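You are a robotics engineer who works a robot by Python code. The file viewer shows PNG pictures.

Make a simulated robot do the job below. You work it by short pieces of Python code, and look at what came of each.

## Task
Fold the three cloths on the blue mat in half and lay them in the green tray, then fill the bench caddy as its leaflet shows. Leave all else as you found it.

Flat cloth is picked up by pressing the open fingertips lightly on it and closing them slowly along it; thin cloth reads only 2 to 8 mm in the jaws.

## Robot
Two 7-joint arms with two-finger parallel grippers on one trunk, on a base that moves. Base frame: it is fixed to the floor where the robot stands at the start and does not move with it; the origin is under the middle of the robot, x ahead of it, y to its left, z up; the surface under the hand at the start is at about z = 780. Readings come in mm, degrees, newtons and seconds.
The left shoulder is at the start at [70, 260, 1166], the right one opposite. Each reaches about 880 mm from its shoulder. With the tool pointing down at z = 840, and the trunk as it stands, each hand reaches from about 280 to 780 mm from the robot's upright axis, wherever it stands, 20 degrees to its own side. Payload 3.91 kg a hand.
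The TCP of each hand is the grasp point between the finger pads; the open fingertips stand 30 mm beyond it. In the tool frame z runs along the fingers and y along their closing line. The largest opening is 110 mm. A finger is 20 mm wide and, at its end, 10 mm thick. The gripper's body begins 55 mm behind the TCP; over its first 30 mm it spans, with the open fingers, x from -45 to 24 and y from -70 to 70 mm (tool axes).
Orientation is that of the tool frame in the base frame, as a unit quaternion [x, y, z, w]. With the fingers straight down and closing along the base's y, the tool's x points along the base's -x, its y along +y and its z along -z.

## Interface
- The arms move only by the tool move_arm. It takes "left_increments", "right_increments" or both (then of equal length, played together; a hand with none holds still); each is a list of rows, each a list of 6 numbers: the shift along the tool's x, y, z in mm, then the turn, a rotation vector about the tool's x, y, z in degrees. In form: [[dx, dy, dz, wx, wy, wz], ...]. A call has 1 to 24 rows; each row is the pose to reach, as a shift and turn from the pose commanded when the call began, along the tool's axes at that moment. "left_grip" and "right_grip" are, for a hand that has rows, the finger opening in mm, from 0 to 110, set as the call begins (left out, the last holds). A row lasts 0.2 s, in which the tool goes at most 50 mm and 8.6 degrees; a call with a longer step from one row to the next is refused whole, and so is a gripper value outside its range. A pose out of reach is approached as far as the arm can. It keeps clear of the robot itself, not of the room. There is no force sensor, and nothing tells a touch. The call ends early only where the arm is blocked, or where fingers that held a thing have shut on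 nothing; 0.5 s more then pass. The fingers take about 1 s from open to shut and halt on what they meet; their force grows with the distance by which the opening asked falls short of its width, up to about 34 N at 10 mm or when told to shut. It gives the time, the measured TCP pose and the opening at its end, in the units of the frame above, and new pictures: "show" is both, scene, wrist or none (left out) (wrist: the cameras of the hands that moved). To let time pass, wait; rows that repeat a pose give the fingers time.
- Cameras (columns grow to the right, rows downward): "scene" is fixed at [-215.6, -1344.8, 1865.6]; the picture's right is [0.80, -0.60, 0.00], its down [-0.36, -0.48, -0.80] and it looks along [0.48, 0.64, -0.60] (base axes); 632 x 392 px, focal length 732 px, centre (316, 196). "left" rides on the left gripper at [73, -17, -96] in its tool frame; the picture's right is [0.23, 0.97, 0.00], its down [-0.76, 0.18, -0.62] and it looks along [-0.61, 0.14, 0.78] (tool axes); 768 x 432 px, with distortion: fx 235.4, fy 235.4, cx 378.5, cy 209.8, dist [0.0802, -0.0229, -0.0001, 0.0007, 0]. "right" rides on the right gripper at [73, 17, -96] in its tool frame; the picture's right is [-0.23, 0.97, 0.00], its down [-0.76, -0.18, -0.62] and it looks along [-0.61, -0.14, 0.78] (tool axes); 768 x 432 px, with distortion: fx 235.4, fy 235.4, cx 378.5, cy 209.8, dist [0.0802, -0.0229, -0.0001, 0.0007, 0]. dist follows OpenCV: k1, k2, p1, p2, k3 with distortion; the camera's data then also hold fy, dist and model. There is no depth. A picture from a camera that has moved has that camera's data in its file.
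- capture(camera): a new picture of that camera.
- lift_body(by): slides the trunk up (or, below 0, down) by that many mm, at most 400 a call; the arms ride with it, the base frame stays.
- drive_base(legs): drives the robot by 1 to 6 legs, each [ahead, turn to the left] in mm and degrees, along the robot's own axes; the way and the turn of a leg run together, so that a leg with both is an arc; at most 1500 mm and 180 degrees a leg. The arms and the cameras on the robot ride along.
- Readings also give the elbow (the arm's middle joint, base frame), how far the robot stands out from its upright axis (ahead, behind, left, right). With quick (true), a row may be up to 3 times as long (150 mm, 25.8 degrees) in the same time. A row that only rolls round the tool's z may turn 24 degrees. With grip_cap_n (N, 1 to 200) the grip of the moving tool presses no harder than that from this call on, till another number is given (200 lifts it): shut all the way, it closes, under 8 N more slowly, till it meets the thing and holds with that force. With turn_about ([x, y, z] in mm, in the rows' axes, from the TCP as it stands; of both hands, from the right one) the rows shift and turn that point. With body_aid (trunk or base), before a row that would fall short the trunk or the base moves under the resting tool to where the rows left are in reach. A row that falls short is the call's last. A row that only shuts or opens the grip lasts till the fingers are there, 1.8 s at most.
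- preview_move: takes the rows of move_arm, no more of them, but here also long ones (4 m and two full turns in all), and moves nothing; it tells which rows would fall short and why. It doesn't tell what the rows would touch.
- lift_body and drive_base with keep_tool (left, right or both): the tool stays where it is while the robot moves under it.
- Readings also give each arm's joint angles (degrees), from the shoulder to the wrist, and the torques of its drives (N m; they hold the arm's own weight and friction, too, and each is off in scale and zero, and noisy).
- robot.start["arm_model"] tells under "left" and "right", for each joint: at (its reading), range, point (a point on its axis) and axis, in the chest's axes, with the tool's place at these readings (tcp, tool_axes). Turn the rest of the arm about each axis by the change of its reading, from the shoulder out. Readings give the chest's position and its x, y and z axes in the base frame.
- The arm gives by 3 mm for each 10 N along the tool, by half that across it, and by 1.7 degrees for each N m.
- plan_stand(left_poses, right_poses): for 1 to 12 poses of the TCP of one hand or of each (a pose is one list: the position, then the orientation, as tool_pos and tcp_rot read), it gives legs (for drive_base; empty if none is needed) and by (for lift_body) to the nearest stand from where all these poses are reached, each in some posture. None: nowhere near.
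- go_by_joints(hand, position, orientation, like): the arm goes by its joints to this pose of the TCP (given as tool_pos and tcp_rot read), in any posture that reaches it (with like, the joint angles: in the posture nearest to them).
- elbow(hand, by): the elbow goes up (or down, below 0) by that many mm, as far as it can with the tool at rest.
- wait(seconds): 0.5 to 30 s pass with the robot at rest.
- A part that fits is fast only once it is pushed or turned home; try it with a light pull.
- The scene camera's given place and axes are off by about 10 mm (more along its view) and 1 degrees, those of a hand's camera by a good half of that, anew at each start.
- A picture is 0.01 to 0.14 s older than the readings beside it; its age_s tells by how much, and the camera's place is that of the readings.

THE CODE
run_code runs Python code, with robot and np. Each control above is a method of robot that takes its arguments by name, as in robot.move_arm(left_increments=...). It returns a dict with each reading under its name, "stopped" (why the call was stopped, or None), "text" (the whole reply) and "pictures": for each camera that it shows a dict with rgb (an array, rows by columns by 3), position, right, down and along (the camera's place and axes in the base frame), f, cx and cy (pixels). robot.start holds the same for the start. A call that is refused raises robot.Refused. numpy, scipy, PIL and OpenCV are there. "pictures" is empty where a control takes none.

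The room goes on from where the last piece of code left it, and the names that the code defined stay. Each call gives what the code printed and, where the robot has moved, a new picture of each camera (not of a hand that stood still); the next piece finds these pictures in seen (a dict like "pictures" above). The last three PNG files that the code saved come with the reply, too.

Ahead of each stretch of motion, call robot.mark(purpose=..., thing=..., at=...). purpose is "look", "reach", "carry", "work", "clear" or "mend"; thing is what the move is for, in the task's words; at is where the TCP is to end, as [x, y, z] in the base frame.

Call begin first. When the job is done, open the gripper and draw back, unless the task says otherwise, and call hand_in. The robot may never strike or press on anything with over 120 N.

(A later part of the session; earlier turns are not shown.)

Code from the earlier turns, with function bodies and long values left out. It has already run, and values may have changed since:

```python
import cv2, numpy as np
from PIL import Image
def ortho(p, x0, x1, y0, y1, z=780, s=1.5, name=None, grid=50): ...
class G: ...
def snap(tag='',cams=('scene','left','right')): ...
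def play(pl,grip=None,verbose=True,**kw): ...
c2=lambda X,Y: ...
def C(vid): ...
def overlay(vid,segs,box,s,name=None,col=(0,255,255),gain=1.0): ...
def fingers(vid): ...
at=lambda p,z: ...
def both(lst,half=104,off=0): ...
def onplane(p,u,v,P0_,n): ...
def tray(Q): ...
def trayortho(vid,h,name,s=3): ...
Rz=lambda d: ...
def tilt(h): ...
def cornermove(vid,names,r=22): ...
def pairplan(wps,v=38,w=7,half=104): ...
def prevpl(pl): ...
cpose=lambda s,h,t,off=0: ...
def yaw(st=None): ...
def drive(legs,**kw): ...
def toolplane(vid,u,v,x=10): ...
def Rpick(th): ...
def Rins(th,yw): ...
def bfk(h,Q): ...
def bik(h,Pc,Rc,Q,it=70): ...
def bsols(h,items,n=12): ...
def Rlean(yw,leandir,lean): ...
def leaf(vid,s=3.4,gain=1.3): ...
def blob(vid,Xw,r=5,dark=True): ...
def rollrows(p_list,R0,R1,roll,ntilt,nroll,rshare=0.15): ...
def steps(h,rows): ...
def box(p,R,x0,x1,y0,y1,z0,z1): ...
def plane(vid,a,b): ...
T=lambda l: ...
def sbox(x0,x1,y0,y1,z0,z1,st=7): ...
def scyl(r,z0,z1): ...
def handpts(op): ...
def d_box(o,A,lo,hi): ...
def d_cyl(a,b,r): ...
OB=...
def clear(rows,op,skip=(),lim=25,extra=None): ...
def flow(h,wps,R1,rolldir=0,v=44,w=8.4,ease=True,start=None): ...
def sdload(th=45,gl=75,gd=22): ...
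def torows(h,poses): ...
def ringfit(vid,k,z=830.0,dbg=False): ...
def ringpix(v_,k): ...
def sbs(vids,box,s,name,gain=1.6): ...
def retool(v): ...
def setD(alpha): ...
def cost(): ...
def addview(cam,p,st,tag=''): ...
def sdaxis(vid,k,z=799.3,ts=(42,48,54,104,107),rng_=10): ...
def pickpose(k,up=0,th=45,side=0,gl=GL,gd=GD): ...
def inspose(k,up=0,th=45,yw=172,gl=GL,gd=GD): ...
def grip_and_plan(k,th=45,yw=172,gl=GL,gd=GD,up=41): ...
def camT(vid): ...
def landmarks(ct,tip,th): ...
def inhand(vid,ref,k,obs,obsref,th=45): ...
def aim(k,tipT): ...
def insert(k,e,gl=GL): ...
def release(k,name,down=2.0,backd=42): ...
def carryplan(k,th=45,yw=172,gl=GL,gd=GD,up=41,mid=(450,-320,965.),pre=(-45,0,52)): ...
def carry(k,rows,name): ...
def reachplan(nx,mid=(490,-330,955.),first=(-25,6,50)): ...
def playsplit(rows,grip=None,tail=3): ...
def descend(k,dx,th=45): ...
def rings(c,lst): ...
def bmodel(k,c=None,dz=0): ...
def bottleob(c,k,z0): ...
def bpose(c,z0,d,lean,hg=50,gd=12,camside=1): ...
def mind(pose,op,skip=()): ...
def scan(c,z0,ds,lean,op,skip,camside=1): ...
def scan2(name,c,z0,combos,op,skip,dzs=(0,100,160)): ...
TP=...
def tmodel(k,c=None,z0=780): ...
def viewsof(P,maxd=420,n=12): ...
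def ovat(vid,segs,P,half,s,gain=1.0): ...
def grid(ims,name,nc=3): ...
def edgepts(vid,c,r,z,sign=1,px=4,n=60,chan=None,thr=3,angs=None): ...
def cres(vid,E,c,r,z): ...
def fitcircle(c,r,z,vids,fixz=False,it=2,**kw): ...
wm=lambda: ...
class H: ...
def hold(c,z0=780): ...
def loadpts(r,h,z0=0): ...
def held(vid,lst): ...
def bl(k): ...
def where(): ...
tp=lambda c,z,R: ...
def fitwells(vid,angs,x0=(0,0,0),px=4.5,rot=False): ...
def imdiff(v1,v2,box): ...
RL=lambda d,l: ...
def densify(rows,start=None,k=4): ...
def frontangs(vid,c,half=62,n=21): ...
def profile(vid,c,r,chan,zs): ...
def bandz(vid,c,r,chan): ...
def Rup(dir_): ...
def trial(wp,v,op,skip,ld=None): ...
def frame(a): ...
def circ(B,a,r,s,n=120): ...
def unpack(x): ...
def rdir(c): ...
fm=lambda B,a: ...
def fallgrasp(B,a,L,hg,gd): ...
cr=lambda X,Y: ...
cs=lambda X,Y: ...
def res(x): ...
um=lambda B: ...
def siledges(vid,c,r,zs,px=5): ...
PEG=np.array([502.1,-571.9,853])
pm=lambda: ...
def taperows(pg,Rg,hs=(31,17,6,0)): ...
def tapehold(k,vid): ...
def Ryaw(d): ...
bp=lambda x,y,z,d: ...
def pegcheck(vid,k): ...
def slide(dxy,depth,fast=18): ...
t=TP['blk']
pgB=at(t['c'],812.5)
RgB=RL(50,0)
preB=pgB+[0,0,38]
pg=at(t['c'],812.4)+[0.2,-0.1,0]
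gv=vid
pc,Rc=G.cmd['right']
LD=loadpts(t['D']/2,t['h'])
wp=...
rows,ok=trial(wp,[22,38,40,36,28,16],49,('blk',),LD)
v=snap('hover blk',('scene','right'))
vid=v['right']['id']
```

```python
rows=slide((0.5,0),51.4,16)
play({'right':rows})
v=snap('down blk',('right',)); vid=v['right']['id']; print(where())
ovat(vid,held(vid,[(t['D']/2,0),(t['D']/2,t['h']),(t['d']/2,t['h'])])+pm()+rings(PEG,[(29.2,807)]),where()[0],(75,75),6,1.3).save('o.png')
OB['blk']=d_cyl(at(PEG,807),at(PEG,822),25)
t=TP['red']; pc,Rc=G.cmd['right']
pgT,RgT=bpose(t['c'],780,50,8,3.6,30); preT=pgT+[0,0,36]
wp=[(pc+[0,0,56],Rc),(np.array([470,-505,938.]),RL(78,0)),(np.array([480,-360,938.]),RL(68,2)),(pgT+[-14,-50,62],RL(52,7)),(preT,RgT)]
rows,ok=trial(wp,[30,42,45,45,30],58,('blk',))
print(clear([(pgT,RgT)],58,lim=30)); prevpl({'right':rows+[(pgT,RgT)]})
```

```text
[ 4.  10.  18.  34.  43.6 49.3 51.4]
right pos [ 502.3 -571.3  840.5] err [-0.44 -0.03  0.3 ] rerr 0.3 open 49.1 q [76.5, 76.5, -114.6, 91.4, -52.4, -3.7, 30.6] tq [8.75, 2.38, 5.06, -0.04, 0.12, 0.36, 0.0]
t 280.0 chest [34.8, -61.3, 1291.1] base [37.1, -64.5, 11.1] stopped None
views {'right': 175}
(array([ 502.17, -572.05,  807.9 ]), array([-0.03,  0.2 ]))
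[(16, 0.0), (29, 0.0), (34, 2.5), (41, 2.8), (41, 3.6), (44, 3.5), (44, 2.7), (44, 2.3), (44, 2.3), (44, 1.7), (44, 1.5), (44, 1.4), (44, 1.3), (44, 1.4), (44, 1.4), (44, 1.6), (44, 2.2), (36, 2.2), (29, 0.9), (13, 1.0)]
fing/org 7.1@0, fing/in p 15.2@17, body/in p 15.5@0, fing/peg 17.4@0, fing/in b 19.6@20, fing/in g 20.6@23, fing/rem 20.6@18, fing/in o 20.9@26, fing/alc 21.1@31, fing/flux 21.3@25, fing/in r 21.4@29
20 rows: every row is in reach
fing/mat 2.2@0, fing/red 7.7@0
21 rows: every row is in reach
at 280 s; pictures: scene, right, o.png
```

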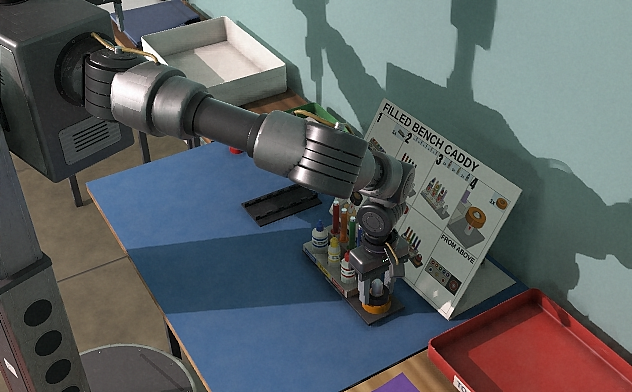

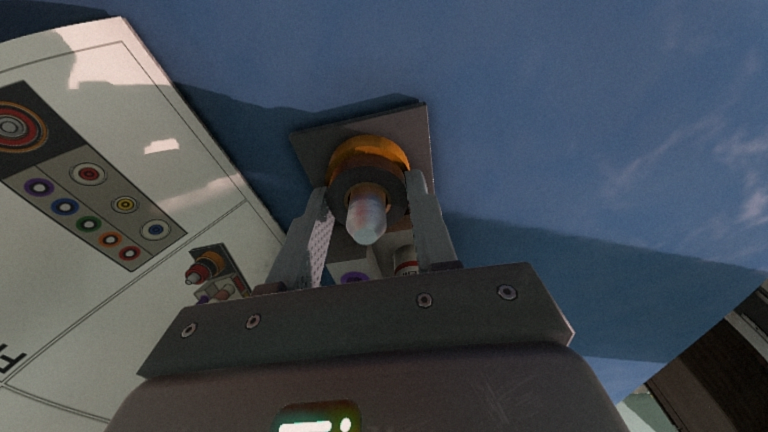

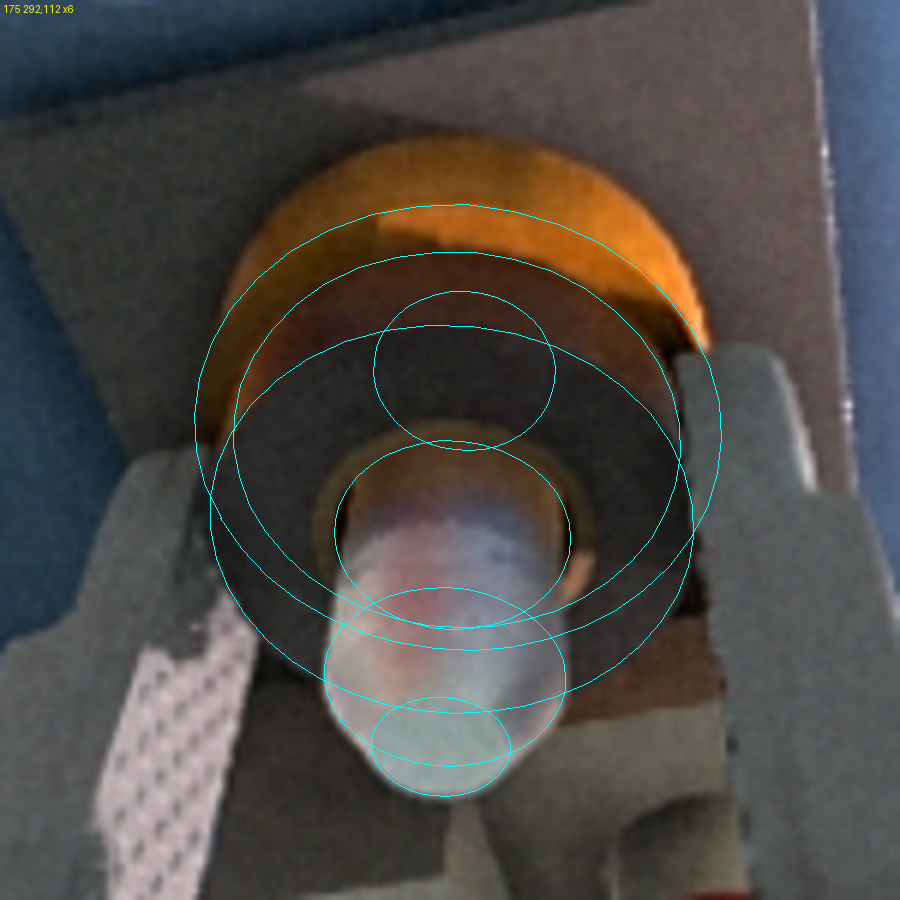

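```python
robot.mark(purpose='clear',thing='black tape',at=[float(x) for x in pc+[0,0,56]])
play({'right':[G.cmd['right']]},grip={'right':58},verbose=False)
robot.mark(purpose='reach',thing='red tape',at=[float(x) for x in pgT])
play({'right':rows})
v=snap('pre red',('scene','right')); vid=v['right']['id']
xr,info=fitcircle(t['c'],t['d']/2,780+t['h'],[vid],fixz=True); print(xr,info,t)
ovat(vid,tmodel('red')+fingers(vid),at(t['c'],795),(90,70),6,1.0).save('o.png')
Image.fromarray(v['scene']['rgb']).crop((270,180,430,340)).resize((960,960),Image.BICUBIC).save('s.png')
```

```text
right pos [578.5  92.5 850.1] err [-0.49 -0.05  0.79] rerr 0.1 open 58.1 q [76.1, -9.5, -106.6, 54.1, -63.3, -6.4, 115.5] tq [21.98, -2.96, 5.12, 0.0, 0.37, -0.06, 0.08]
t 285.7 chest [35.0, -61.2, 1290.8] base [37.1, -64.5, 11.1] stopped None
views {'scene': 176, 'right': 177}
[581.16  95.47  12.26 793.21] {177: (55, 0.09)} {'c': array([581.68,  95.75]), 'D': 42.5, 'h': np.float64(13.209196631215718), 'd': np.float64(24.721087276665504)}
at 286 s; pictures: scene, right, o.png, s.png
```

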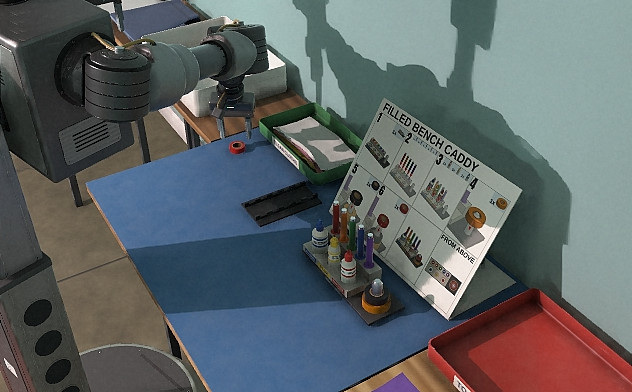

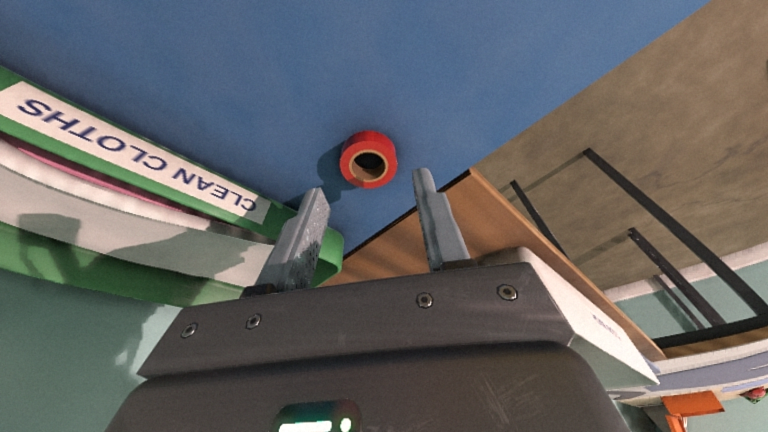

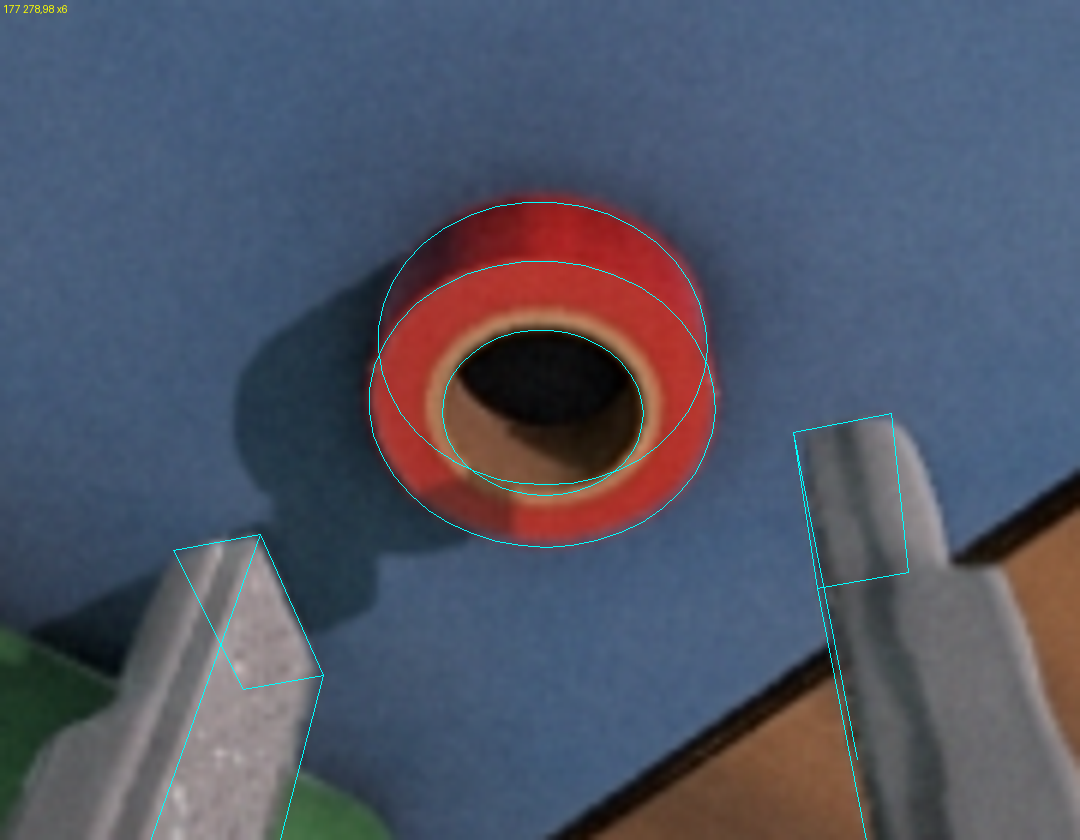

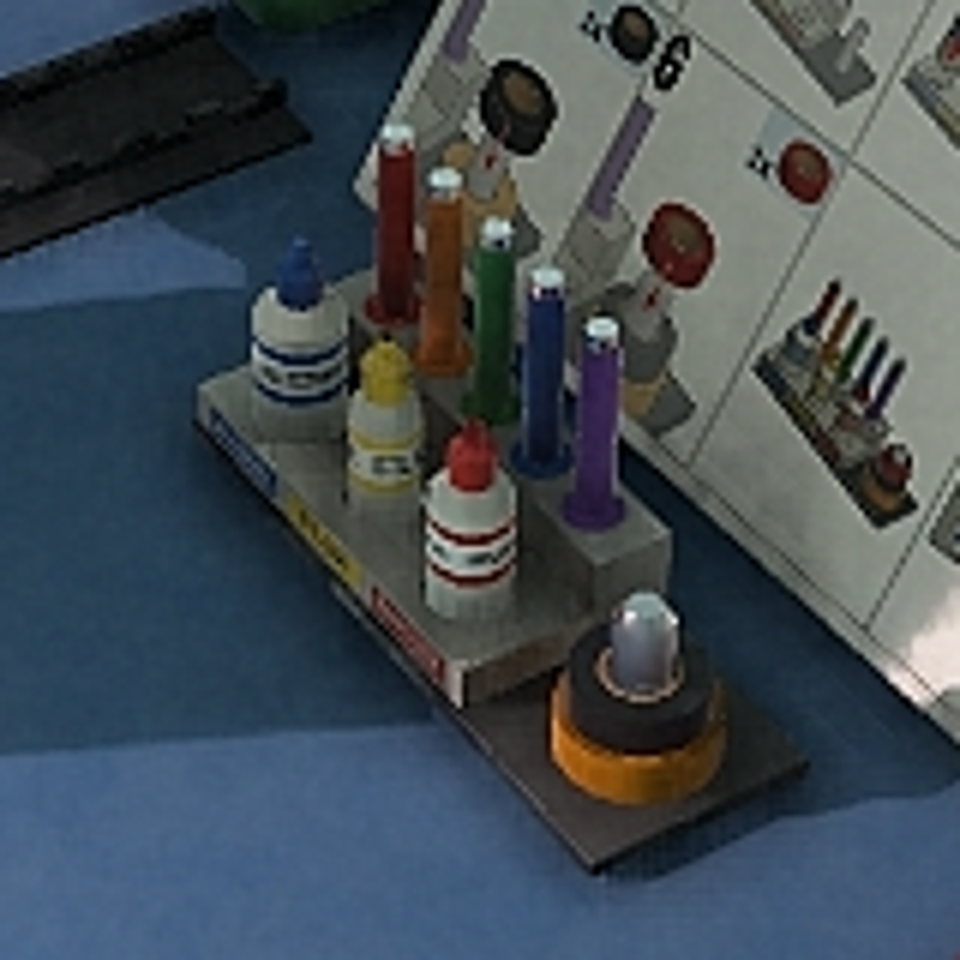

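```python
t['c']=np.array([581.3,95.5]); t['D']=43.3
pgT,RgT=bpose(t['c'],780,50,8,3.6,30); pg=pgT+[0.3,0,-0.6]
play({'right':taperows(pg,RgT,(28,15,5,0))})
play({'right':[G.cmd['right']]},grip={'right':0},grip_cap_n=24)
v=snap('grip red',('right',)); vid=v['right']['id']; tapehold('red',vid); gv=vid
ovat(vid,tmodel('red'),at(t['c'],795),(90,70),6,1.0).save('o.png')
pc,Rc=G.cmd['right']; LD=loadpts(t['D']/2,t['h'])
wp=[(pc+[-2,-2,22],Rc),bp(445,-190,822,60),bp(415,-420,830,73),bp(430,-545,860,82),bp(480,-570,868,85),bp(PEG[0],PEG[1],859,85)]
rows,ok=trial(wp,[22,43,43,36,28,16],43,('red',),LD)
```

```text
right pos [578.5  92.1 813.1] err [-0.42 -0.2   0.39] rerr 0.1 open 58.1 q [72.1, -11.5, -108.8, 47.3, -59.7, -5.9, 111.4] tq [22.25, -3.96, 4.74, 0.65, 0.36, 0.03, 0.07]
t 286.8 chest [35.0, -61.2, 1290.8] base [37.1, -64.5, 11.1] stopped None
right pos [578.8  92.8 813.5] err [-0.12  0.5   0.79] rerr 0.2 open 41.0 q [72.2, -11.7, -108.8, 47.0, -59.8, -5.8, 111.3] tq [22.78, -3.8, 4.73, -0.08, 0.21, 0.26, 0.04]
t 288.0 chest [35.1, -61.1, 1290.8] base [37.1, -64.5, 11.1] stopped None
views {'right': 178}
in hand [581.89  96.47  12.4  793.21] {178: (60, 0.08)}
[-0.08 -0.05 33.84] [-0.14  0.   -0.99]
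[(12, 0.0), (26, 1.7), (41, 1.5), (41, 1.1), (41, 1.0), (41, 1.0), (41, 1.0), (41, 1.1), (41, 1.3), (41, 1.9), (41, 2.1), (41, 2.1), (41, 2.2), (41, 2.5), (40, 2.8), (34, 1.9), (34, 2.0), (34, 2.4), (31, 3.0), (27, 1.2), (25, 1.3), (15, 0.0), (7, 0.0)]
load/mat 2.1@0, fing/mat 4.5@0, load/peg 11.9@89, fing/peg 14.3@91, load/rack 20.2@26, fing/rack 22.4@26, fing/rem 23.2@68
23 rows: every row is in reach
at 288 s; pictures: scene, right, o.png
```

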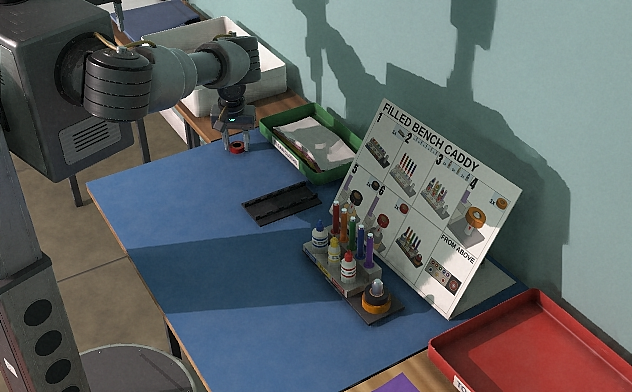

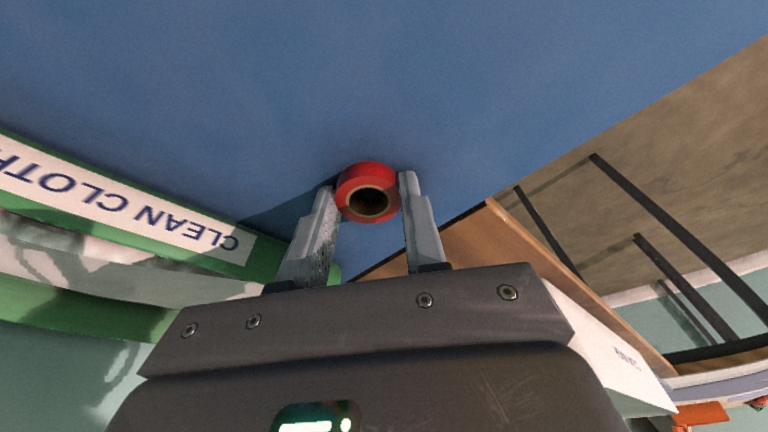

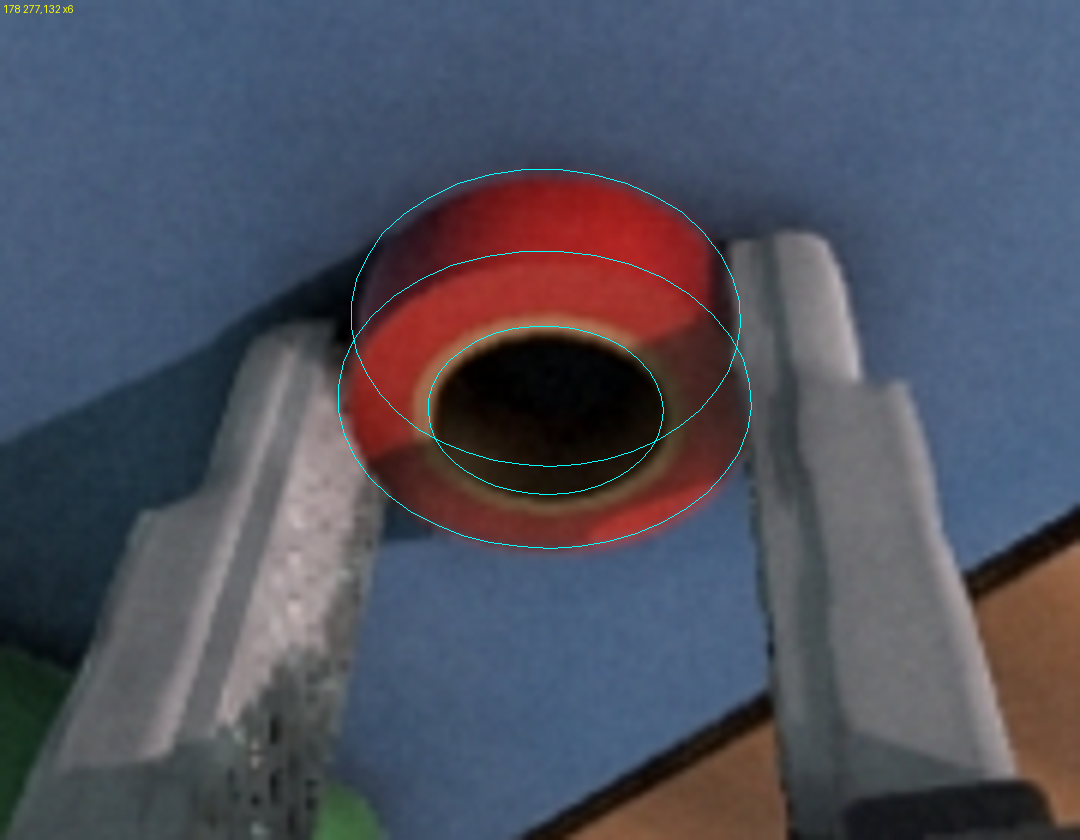

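```python
t['D']=42.5
robot.mark(purpose='carry',thing='red tape',at=[float(x) for x in bp(PEG[0],PEG[1],822.5,85)[0]])
play({'right':rows})
v=snap('hover red',('scene','right')); vid=v['right']['id']
print(where(),PEG,imdiff(gv,vid,(340,180,396,228)))
if not G.st['stopped']:
    b=where()[0]; print(fitcircle(b,t['d']/2,b[2]+t['h'],[vid],fixz=True))
    ovat(vid,held(vid,[(t['D']/2,0),(t['D']/2,t['h']),(t['d']/2,t['h'])])+pm()+rings(PEG,[(29.2,807),(25,822.4)]),where()[0]-[0,0,15],(75,75),7,1.3).save('o.png')
```

```text
right pos [ 502.  -577.4  891.8] err [ 0.34 -0.73 -0.7 ] rerr 0.1 open 41.0 q [78.3, 83.0, -106.4, 92.5, -58.8, 4.6, 25.2] tq [9.58, 3.31, 6.69, 0.69, 0.3, 0.22, 0.08]
t 293.0 chest [35.0, -61.6, 1291.7] base [37.1, -64.5, 11.1] stopped None
views {'scene': 179, 'right': 180}
(array([ 502.36, -572.65,  858.3 ]), array([0.13, 0.04])) [ 502.1 -571.9  853. ] (0.42, array([ 1.2 , -2.09], dtype=float32))
(array([ 502.2 , -572.77,   12.27,  871.5 ]), {180: (44, 0.13)})
at 293 s; pictures: scene, right, o.png
```

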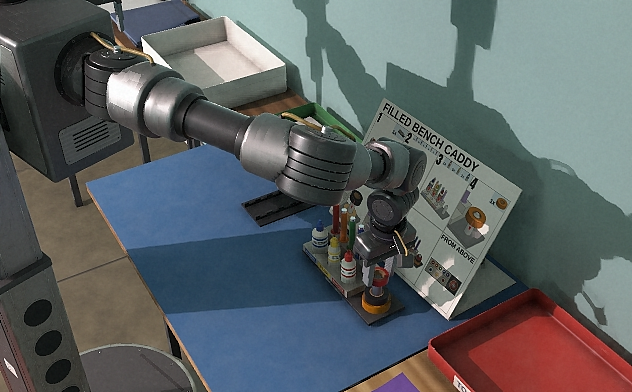

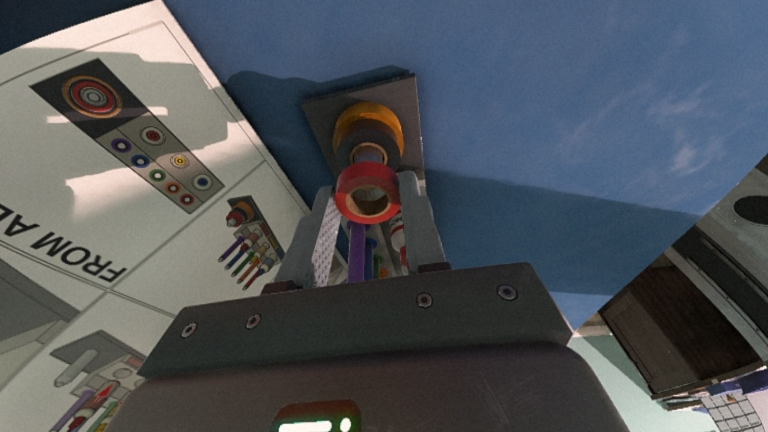

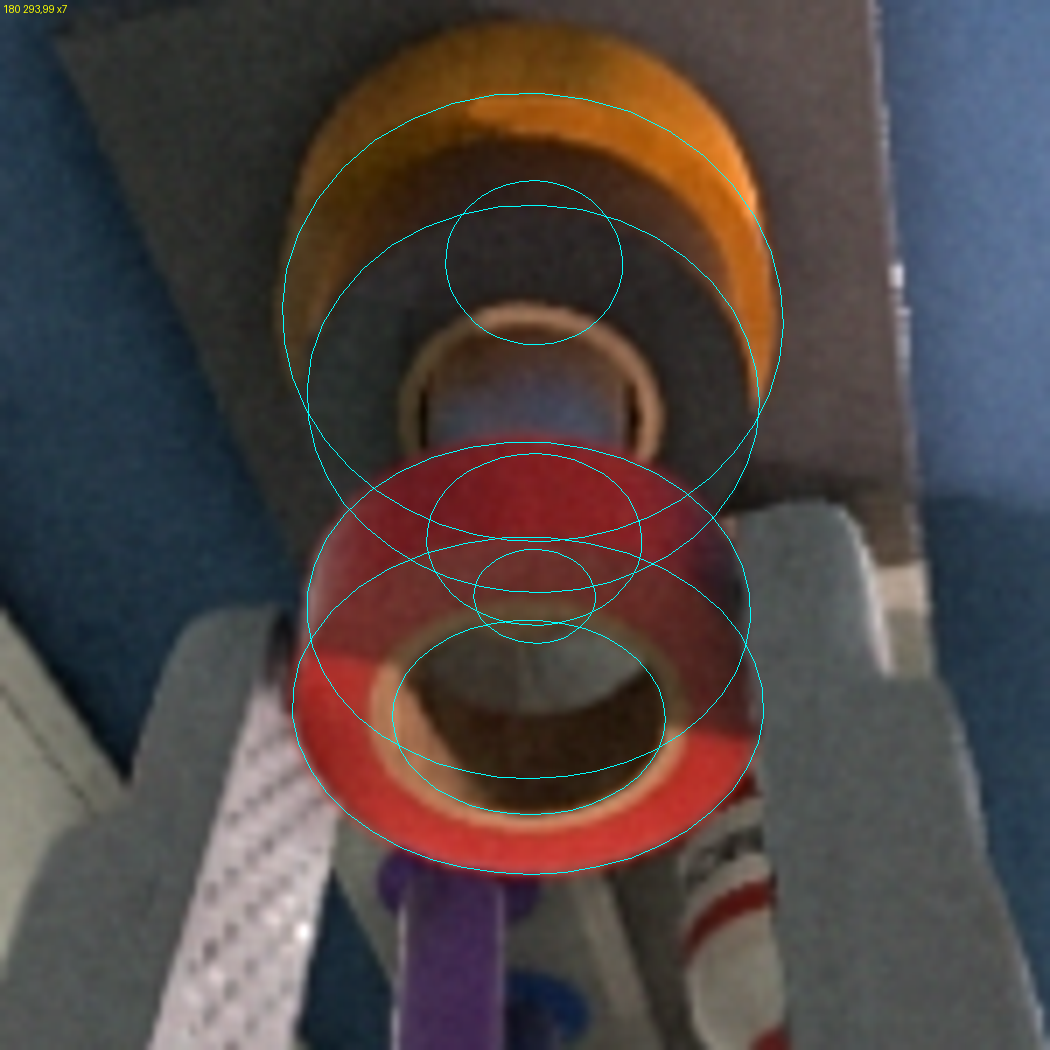

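```python
rows=slide((-0.1,0.7),36.2,16)
play({'right':rows})
v=snap('down red',('right',)); vid=v['right']['id']; print(where())
ovat(vid,held(vid,[(t['D']/2,0),(t['D']/2,t['h']),(t['d']/2,t['h'])])+pm()+rings(PEG,[(29.2,807),(25,822.4)]),where()[0],(75,75),6,1.3).save('o.png')
OB['red']=d_cyl(at(PEG,822.4),at(PEG,835.6),21.3)
pc,Rc=G.cmd['right']
wp=[(pc+[0,-4,48],Rc),(np.array([410,-590,985.]),RL(60,14))]
rows,ok=trial(wp,[26,40],56,('red',))
```

```text
[ 4.  10.  18.  28.  34.  36.2]
right pos [ 501.8 -576.1  856.8] err [ 0.24 -0.13  0.5 ] rerr 0.3 open 41.0 q [73.1, 80.2, -107.9, 89.3, -52.3, 4.9, 24.8] tq [8.44, 4.02, 5.54, -0.36, 0.17, 0.26, 0.12]
t 294.3 chest [35.0, -61.4, 1291.7] base [37.1, -64.5, 11.1] stopped None
views {'right': 181}
(array([ 502.06, -571.35,  823.29]), array([0.29, 0.04]))
[(13, 0.0), (23, 0.0), (21, 3.5), (27, 7.2), (36, 6.7), (36, 5.8), (16, 2.5)]
fing/blk 7.7@0, fing/peg 16.8@0, fing/org 21.4@0
7 rows: every row is in reach
at 294 s; pictures: scene, right, o.png
```

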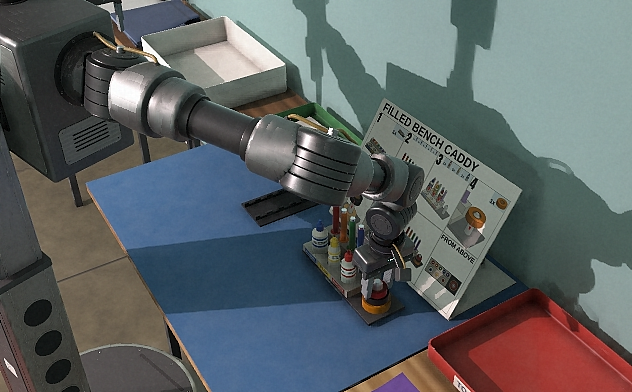

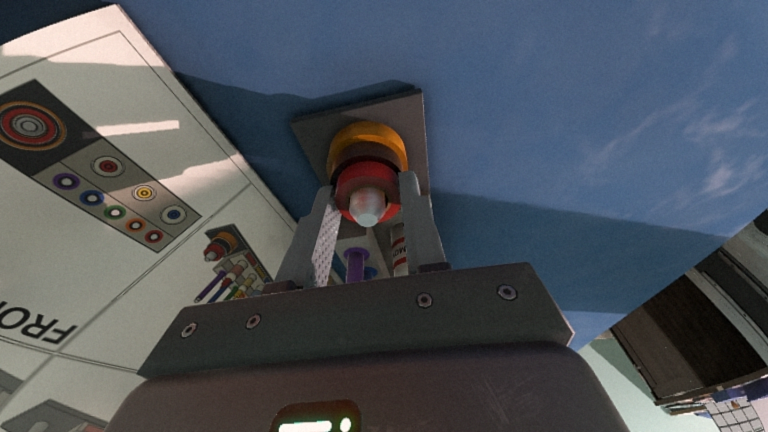

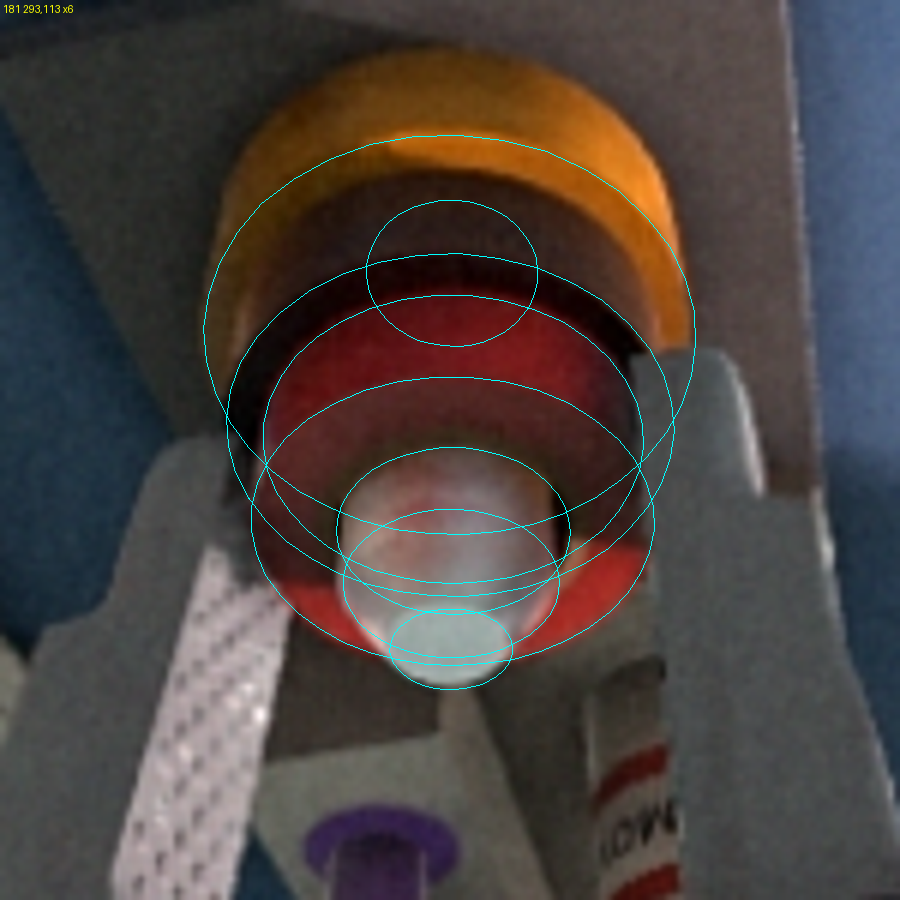

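```python
ortho(C(150),640,880,-210,160,z=803,s=3.5,name='a.png')
grid([overlay(i,[],b,s,gain=1.2) for i,b,s in [(150,(0,10,290,390),2.0),(151,(0,0,290,430),1.8),(157,(320,170,530,280),3.6),(177,(0,60,360,320),2.2)]],'b.png',2)
overlay(176,[],(250,95,380,195),10,'c.png',gain=1.2)
```

```text
at 294 s; pictures: a.png, b.png, c.png
```

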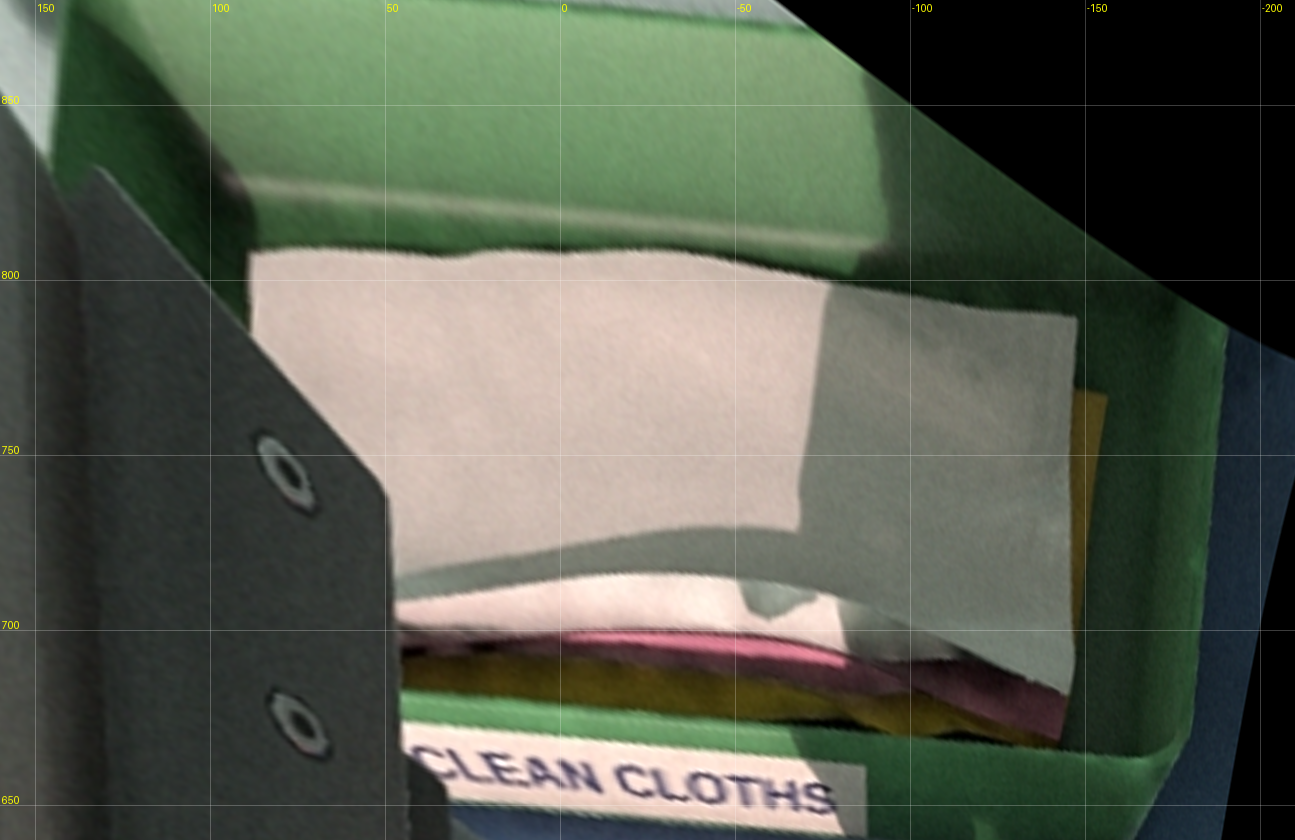

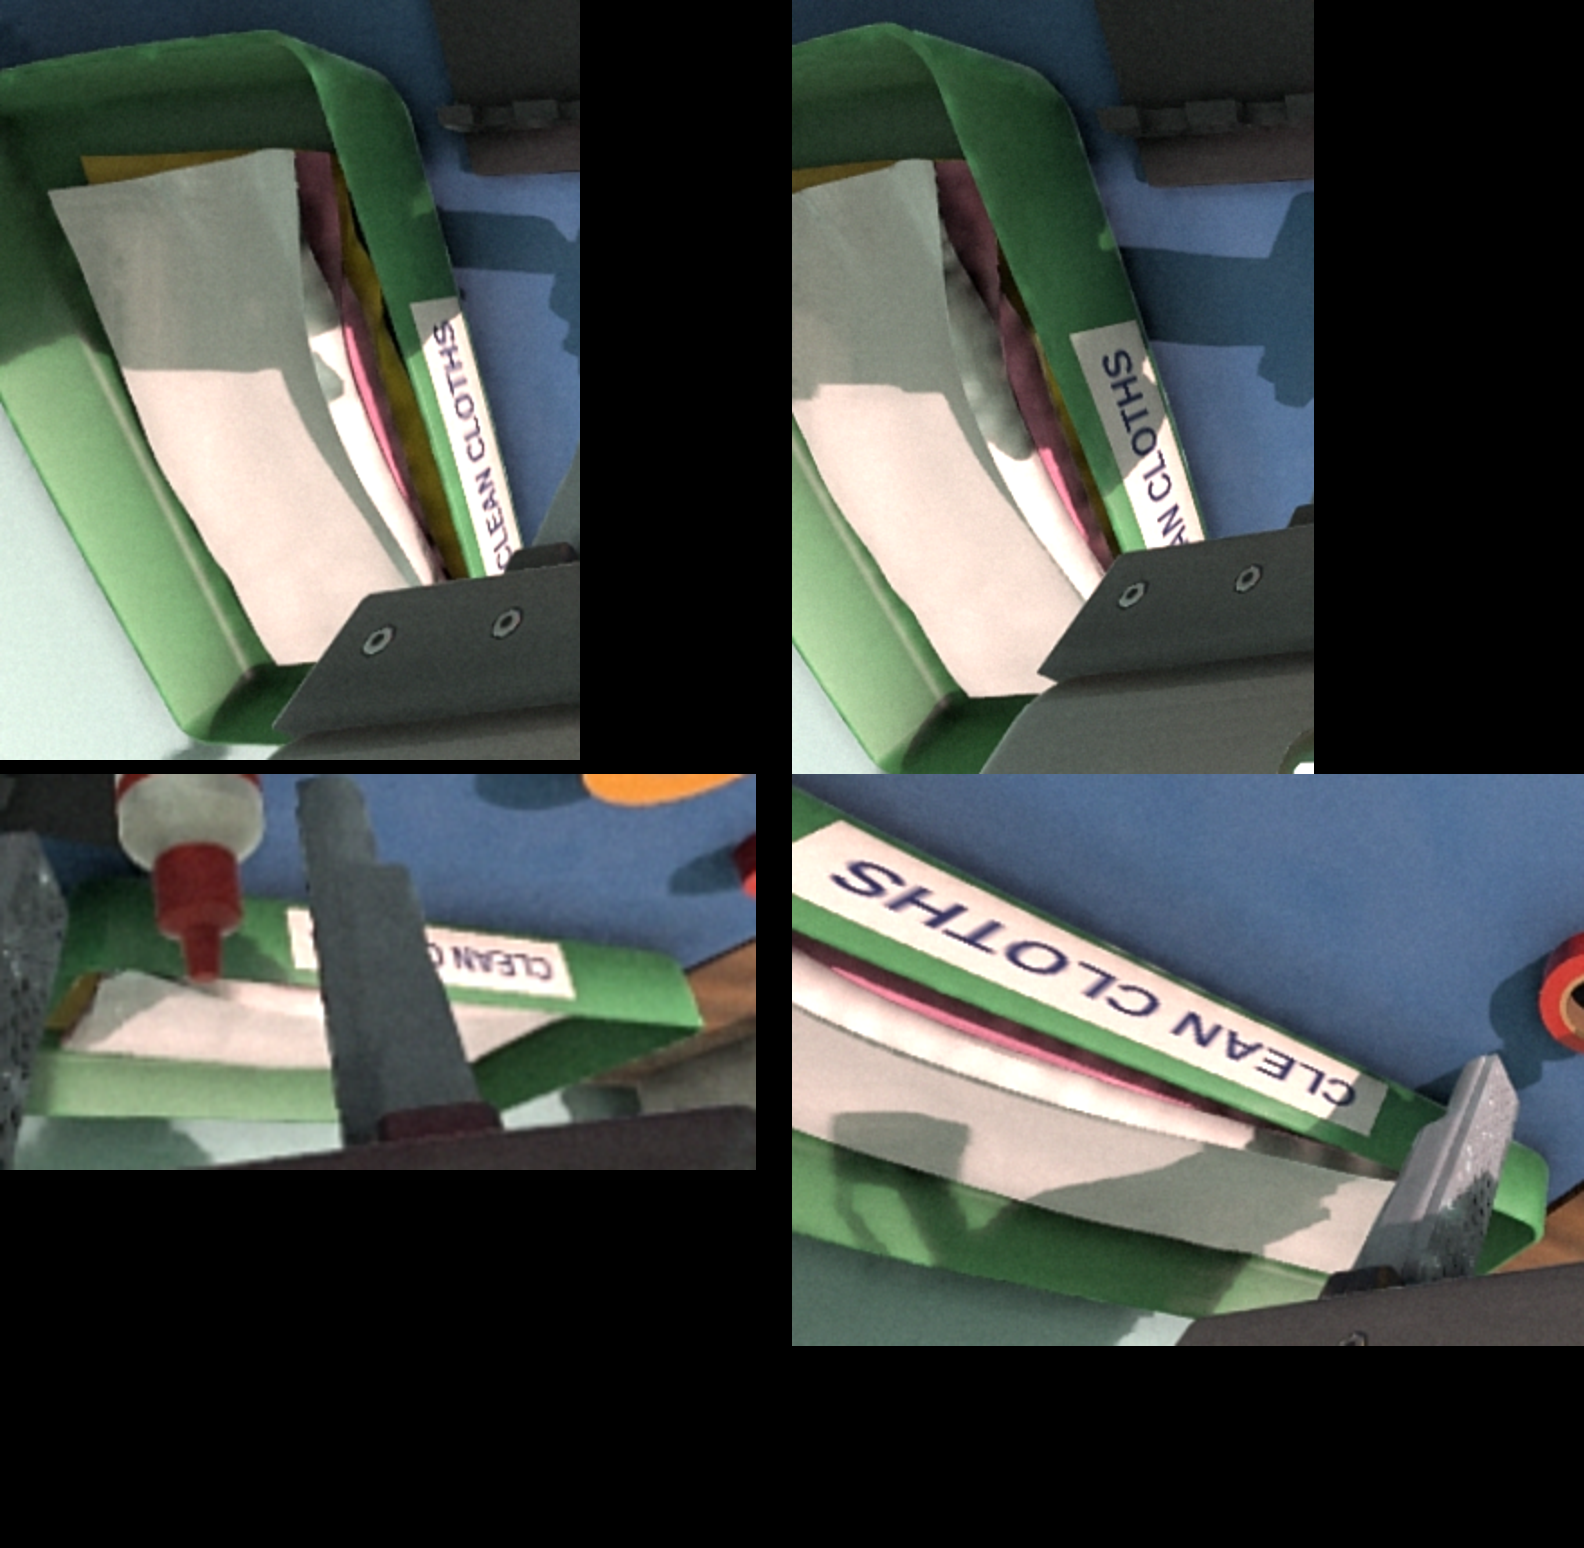

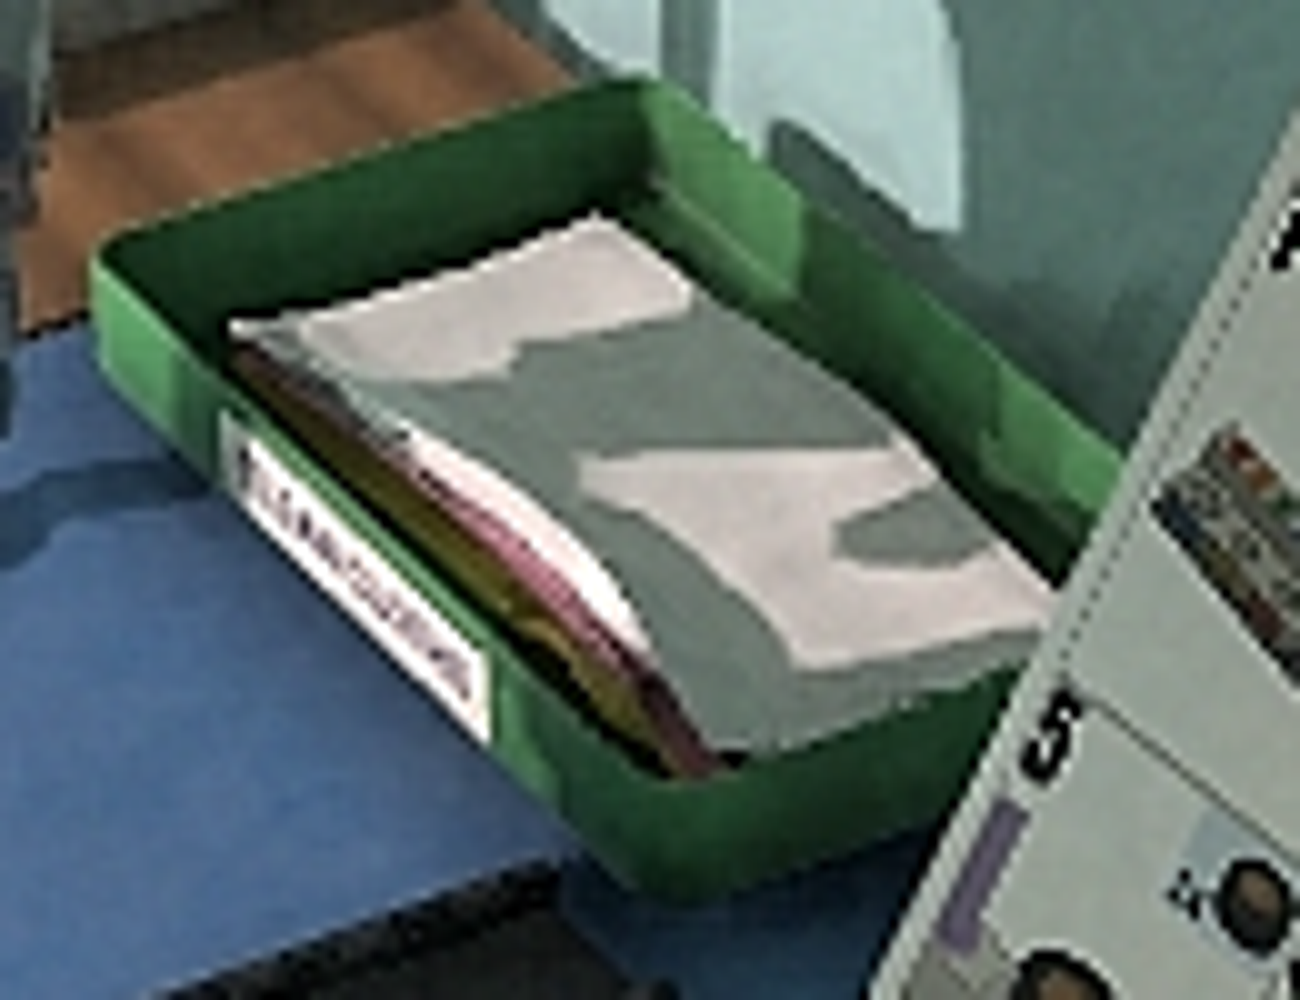

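```python
robot.mark(purpose='clear',thing='red tape',at=[410.,-590.,985.])
play({'right':[G.cmd['right']]},grip={'right':58},verbose=False)
play({'right':rows})
v=snap('end'); vid=v['right']['id']
Image.fromarray(v['scene']['rgb']).resize((1264,784),Image.BICUBIC).save('s.png')
overlay(vid,[],(200,60,560,300),4,'o.png',gain=1.3)
s0=robot.start['pictures']['scene']['rgb']; Image.fromarray(s0).resize((1264,784),Image.BICUBIC).save('s0.png')
```

```text
right pos [ 410.2 -589.9  984.9] err [ 0.2  0.1 -0.1] rerr 0.2 open 58.0 q [86.8, 106.3, -98.1, 113.7, -69.0, 5.7, 48.5] tq [1.49, 0.16, 7.43, 0.07, 0.33, 0.39, 0.02]
t 297.0 chest [35.1, -61.5, 1290.2] base [37.2, -64.5, 11.1] stopped None
views {'scene': 182, 'left': 183, 'right': 184}
at 297 s; pictures: scene, right, s.png, o.png, s0.png
```

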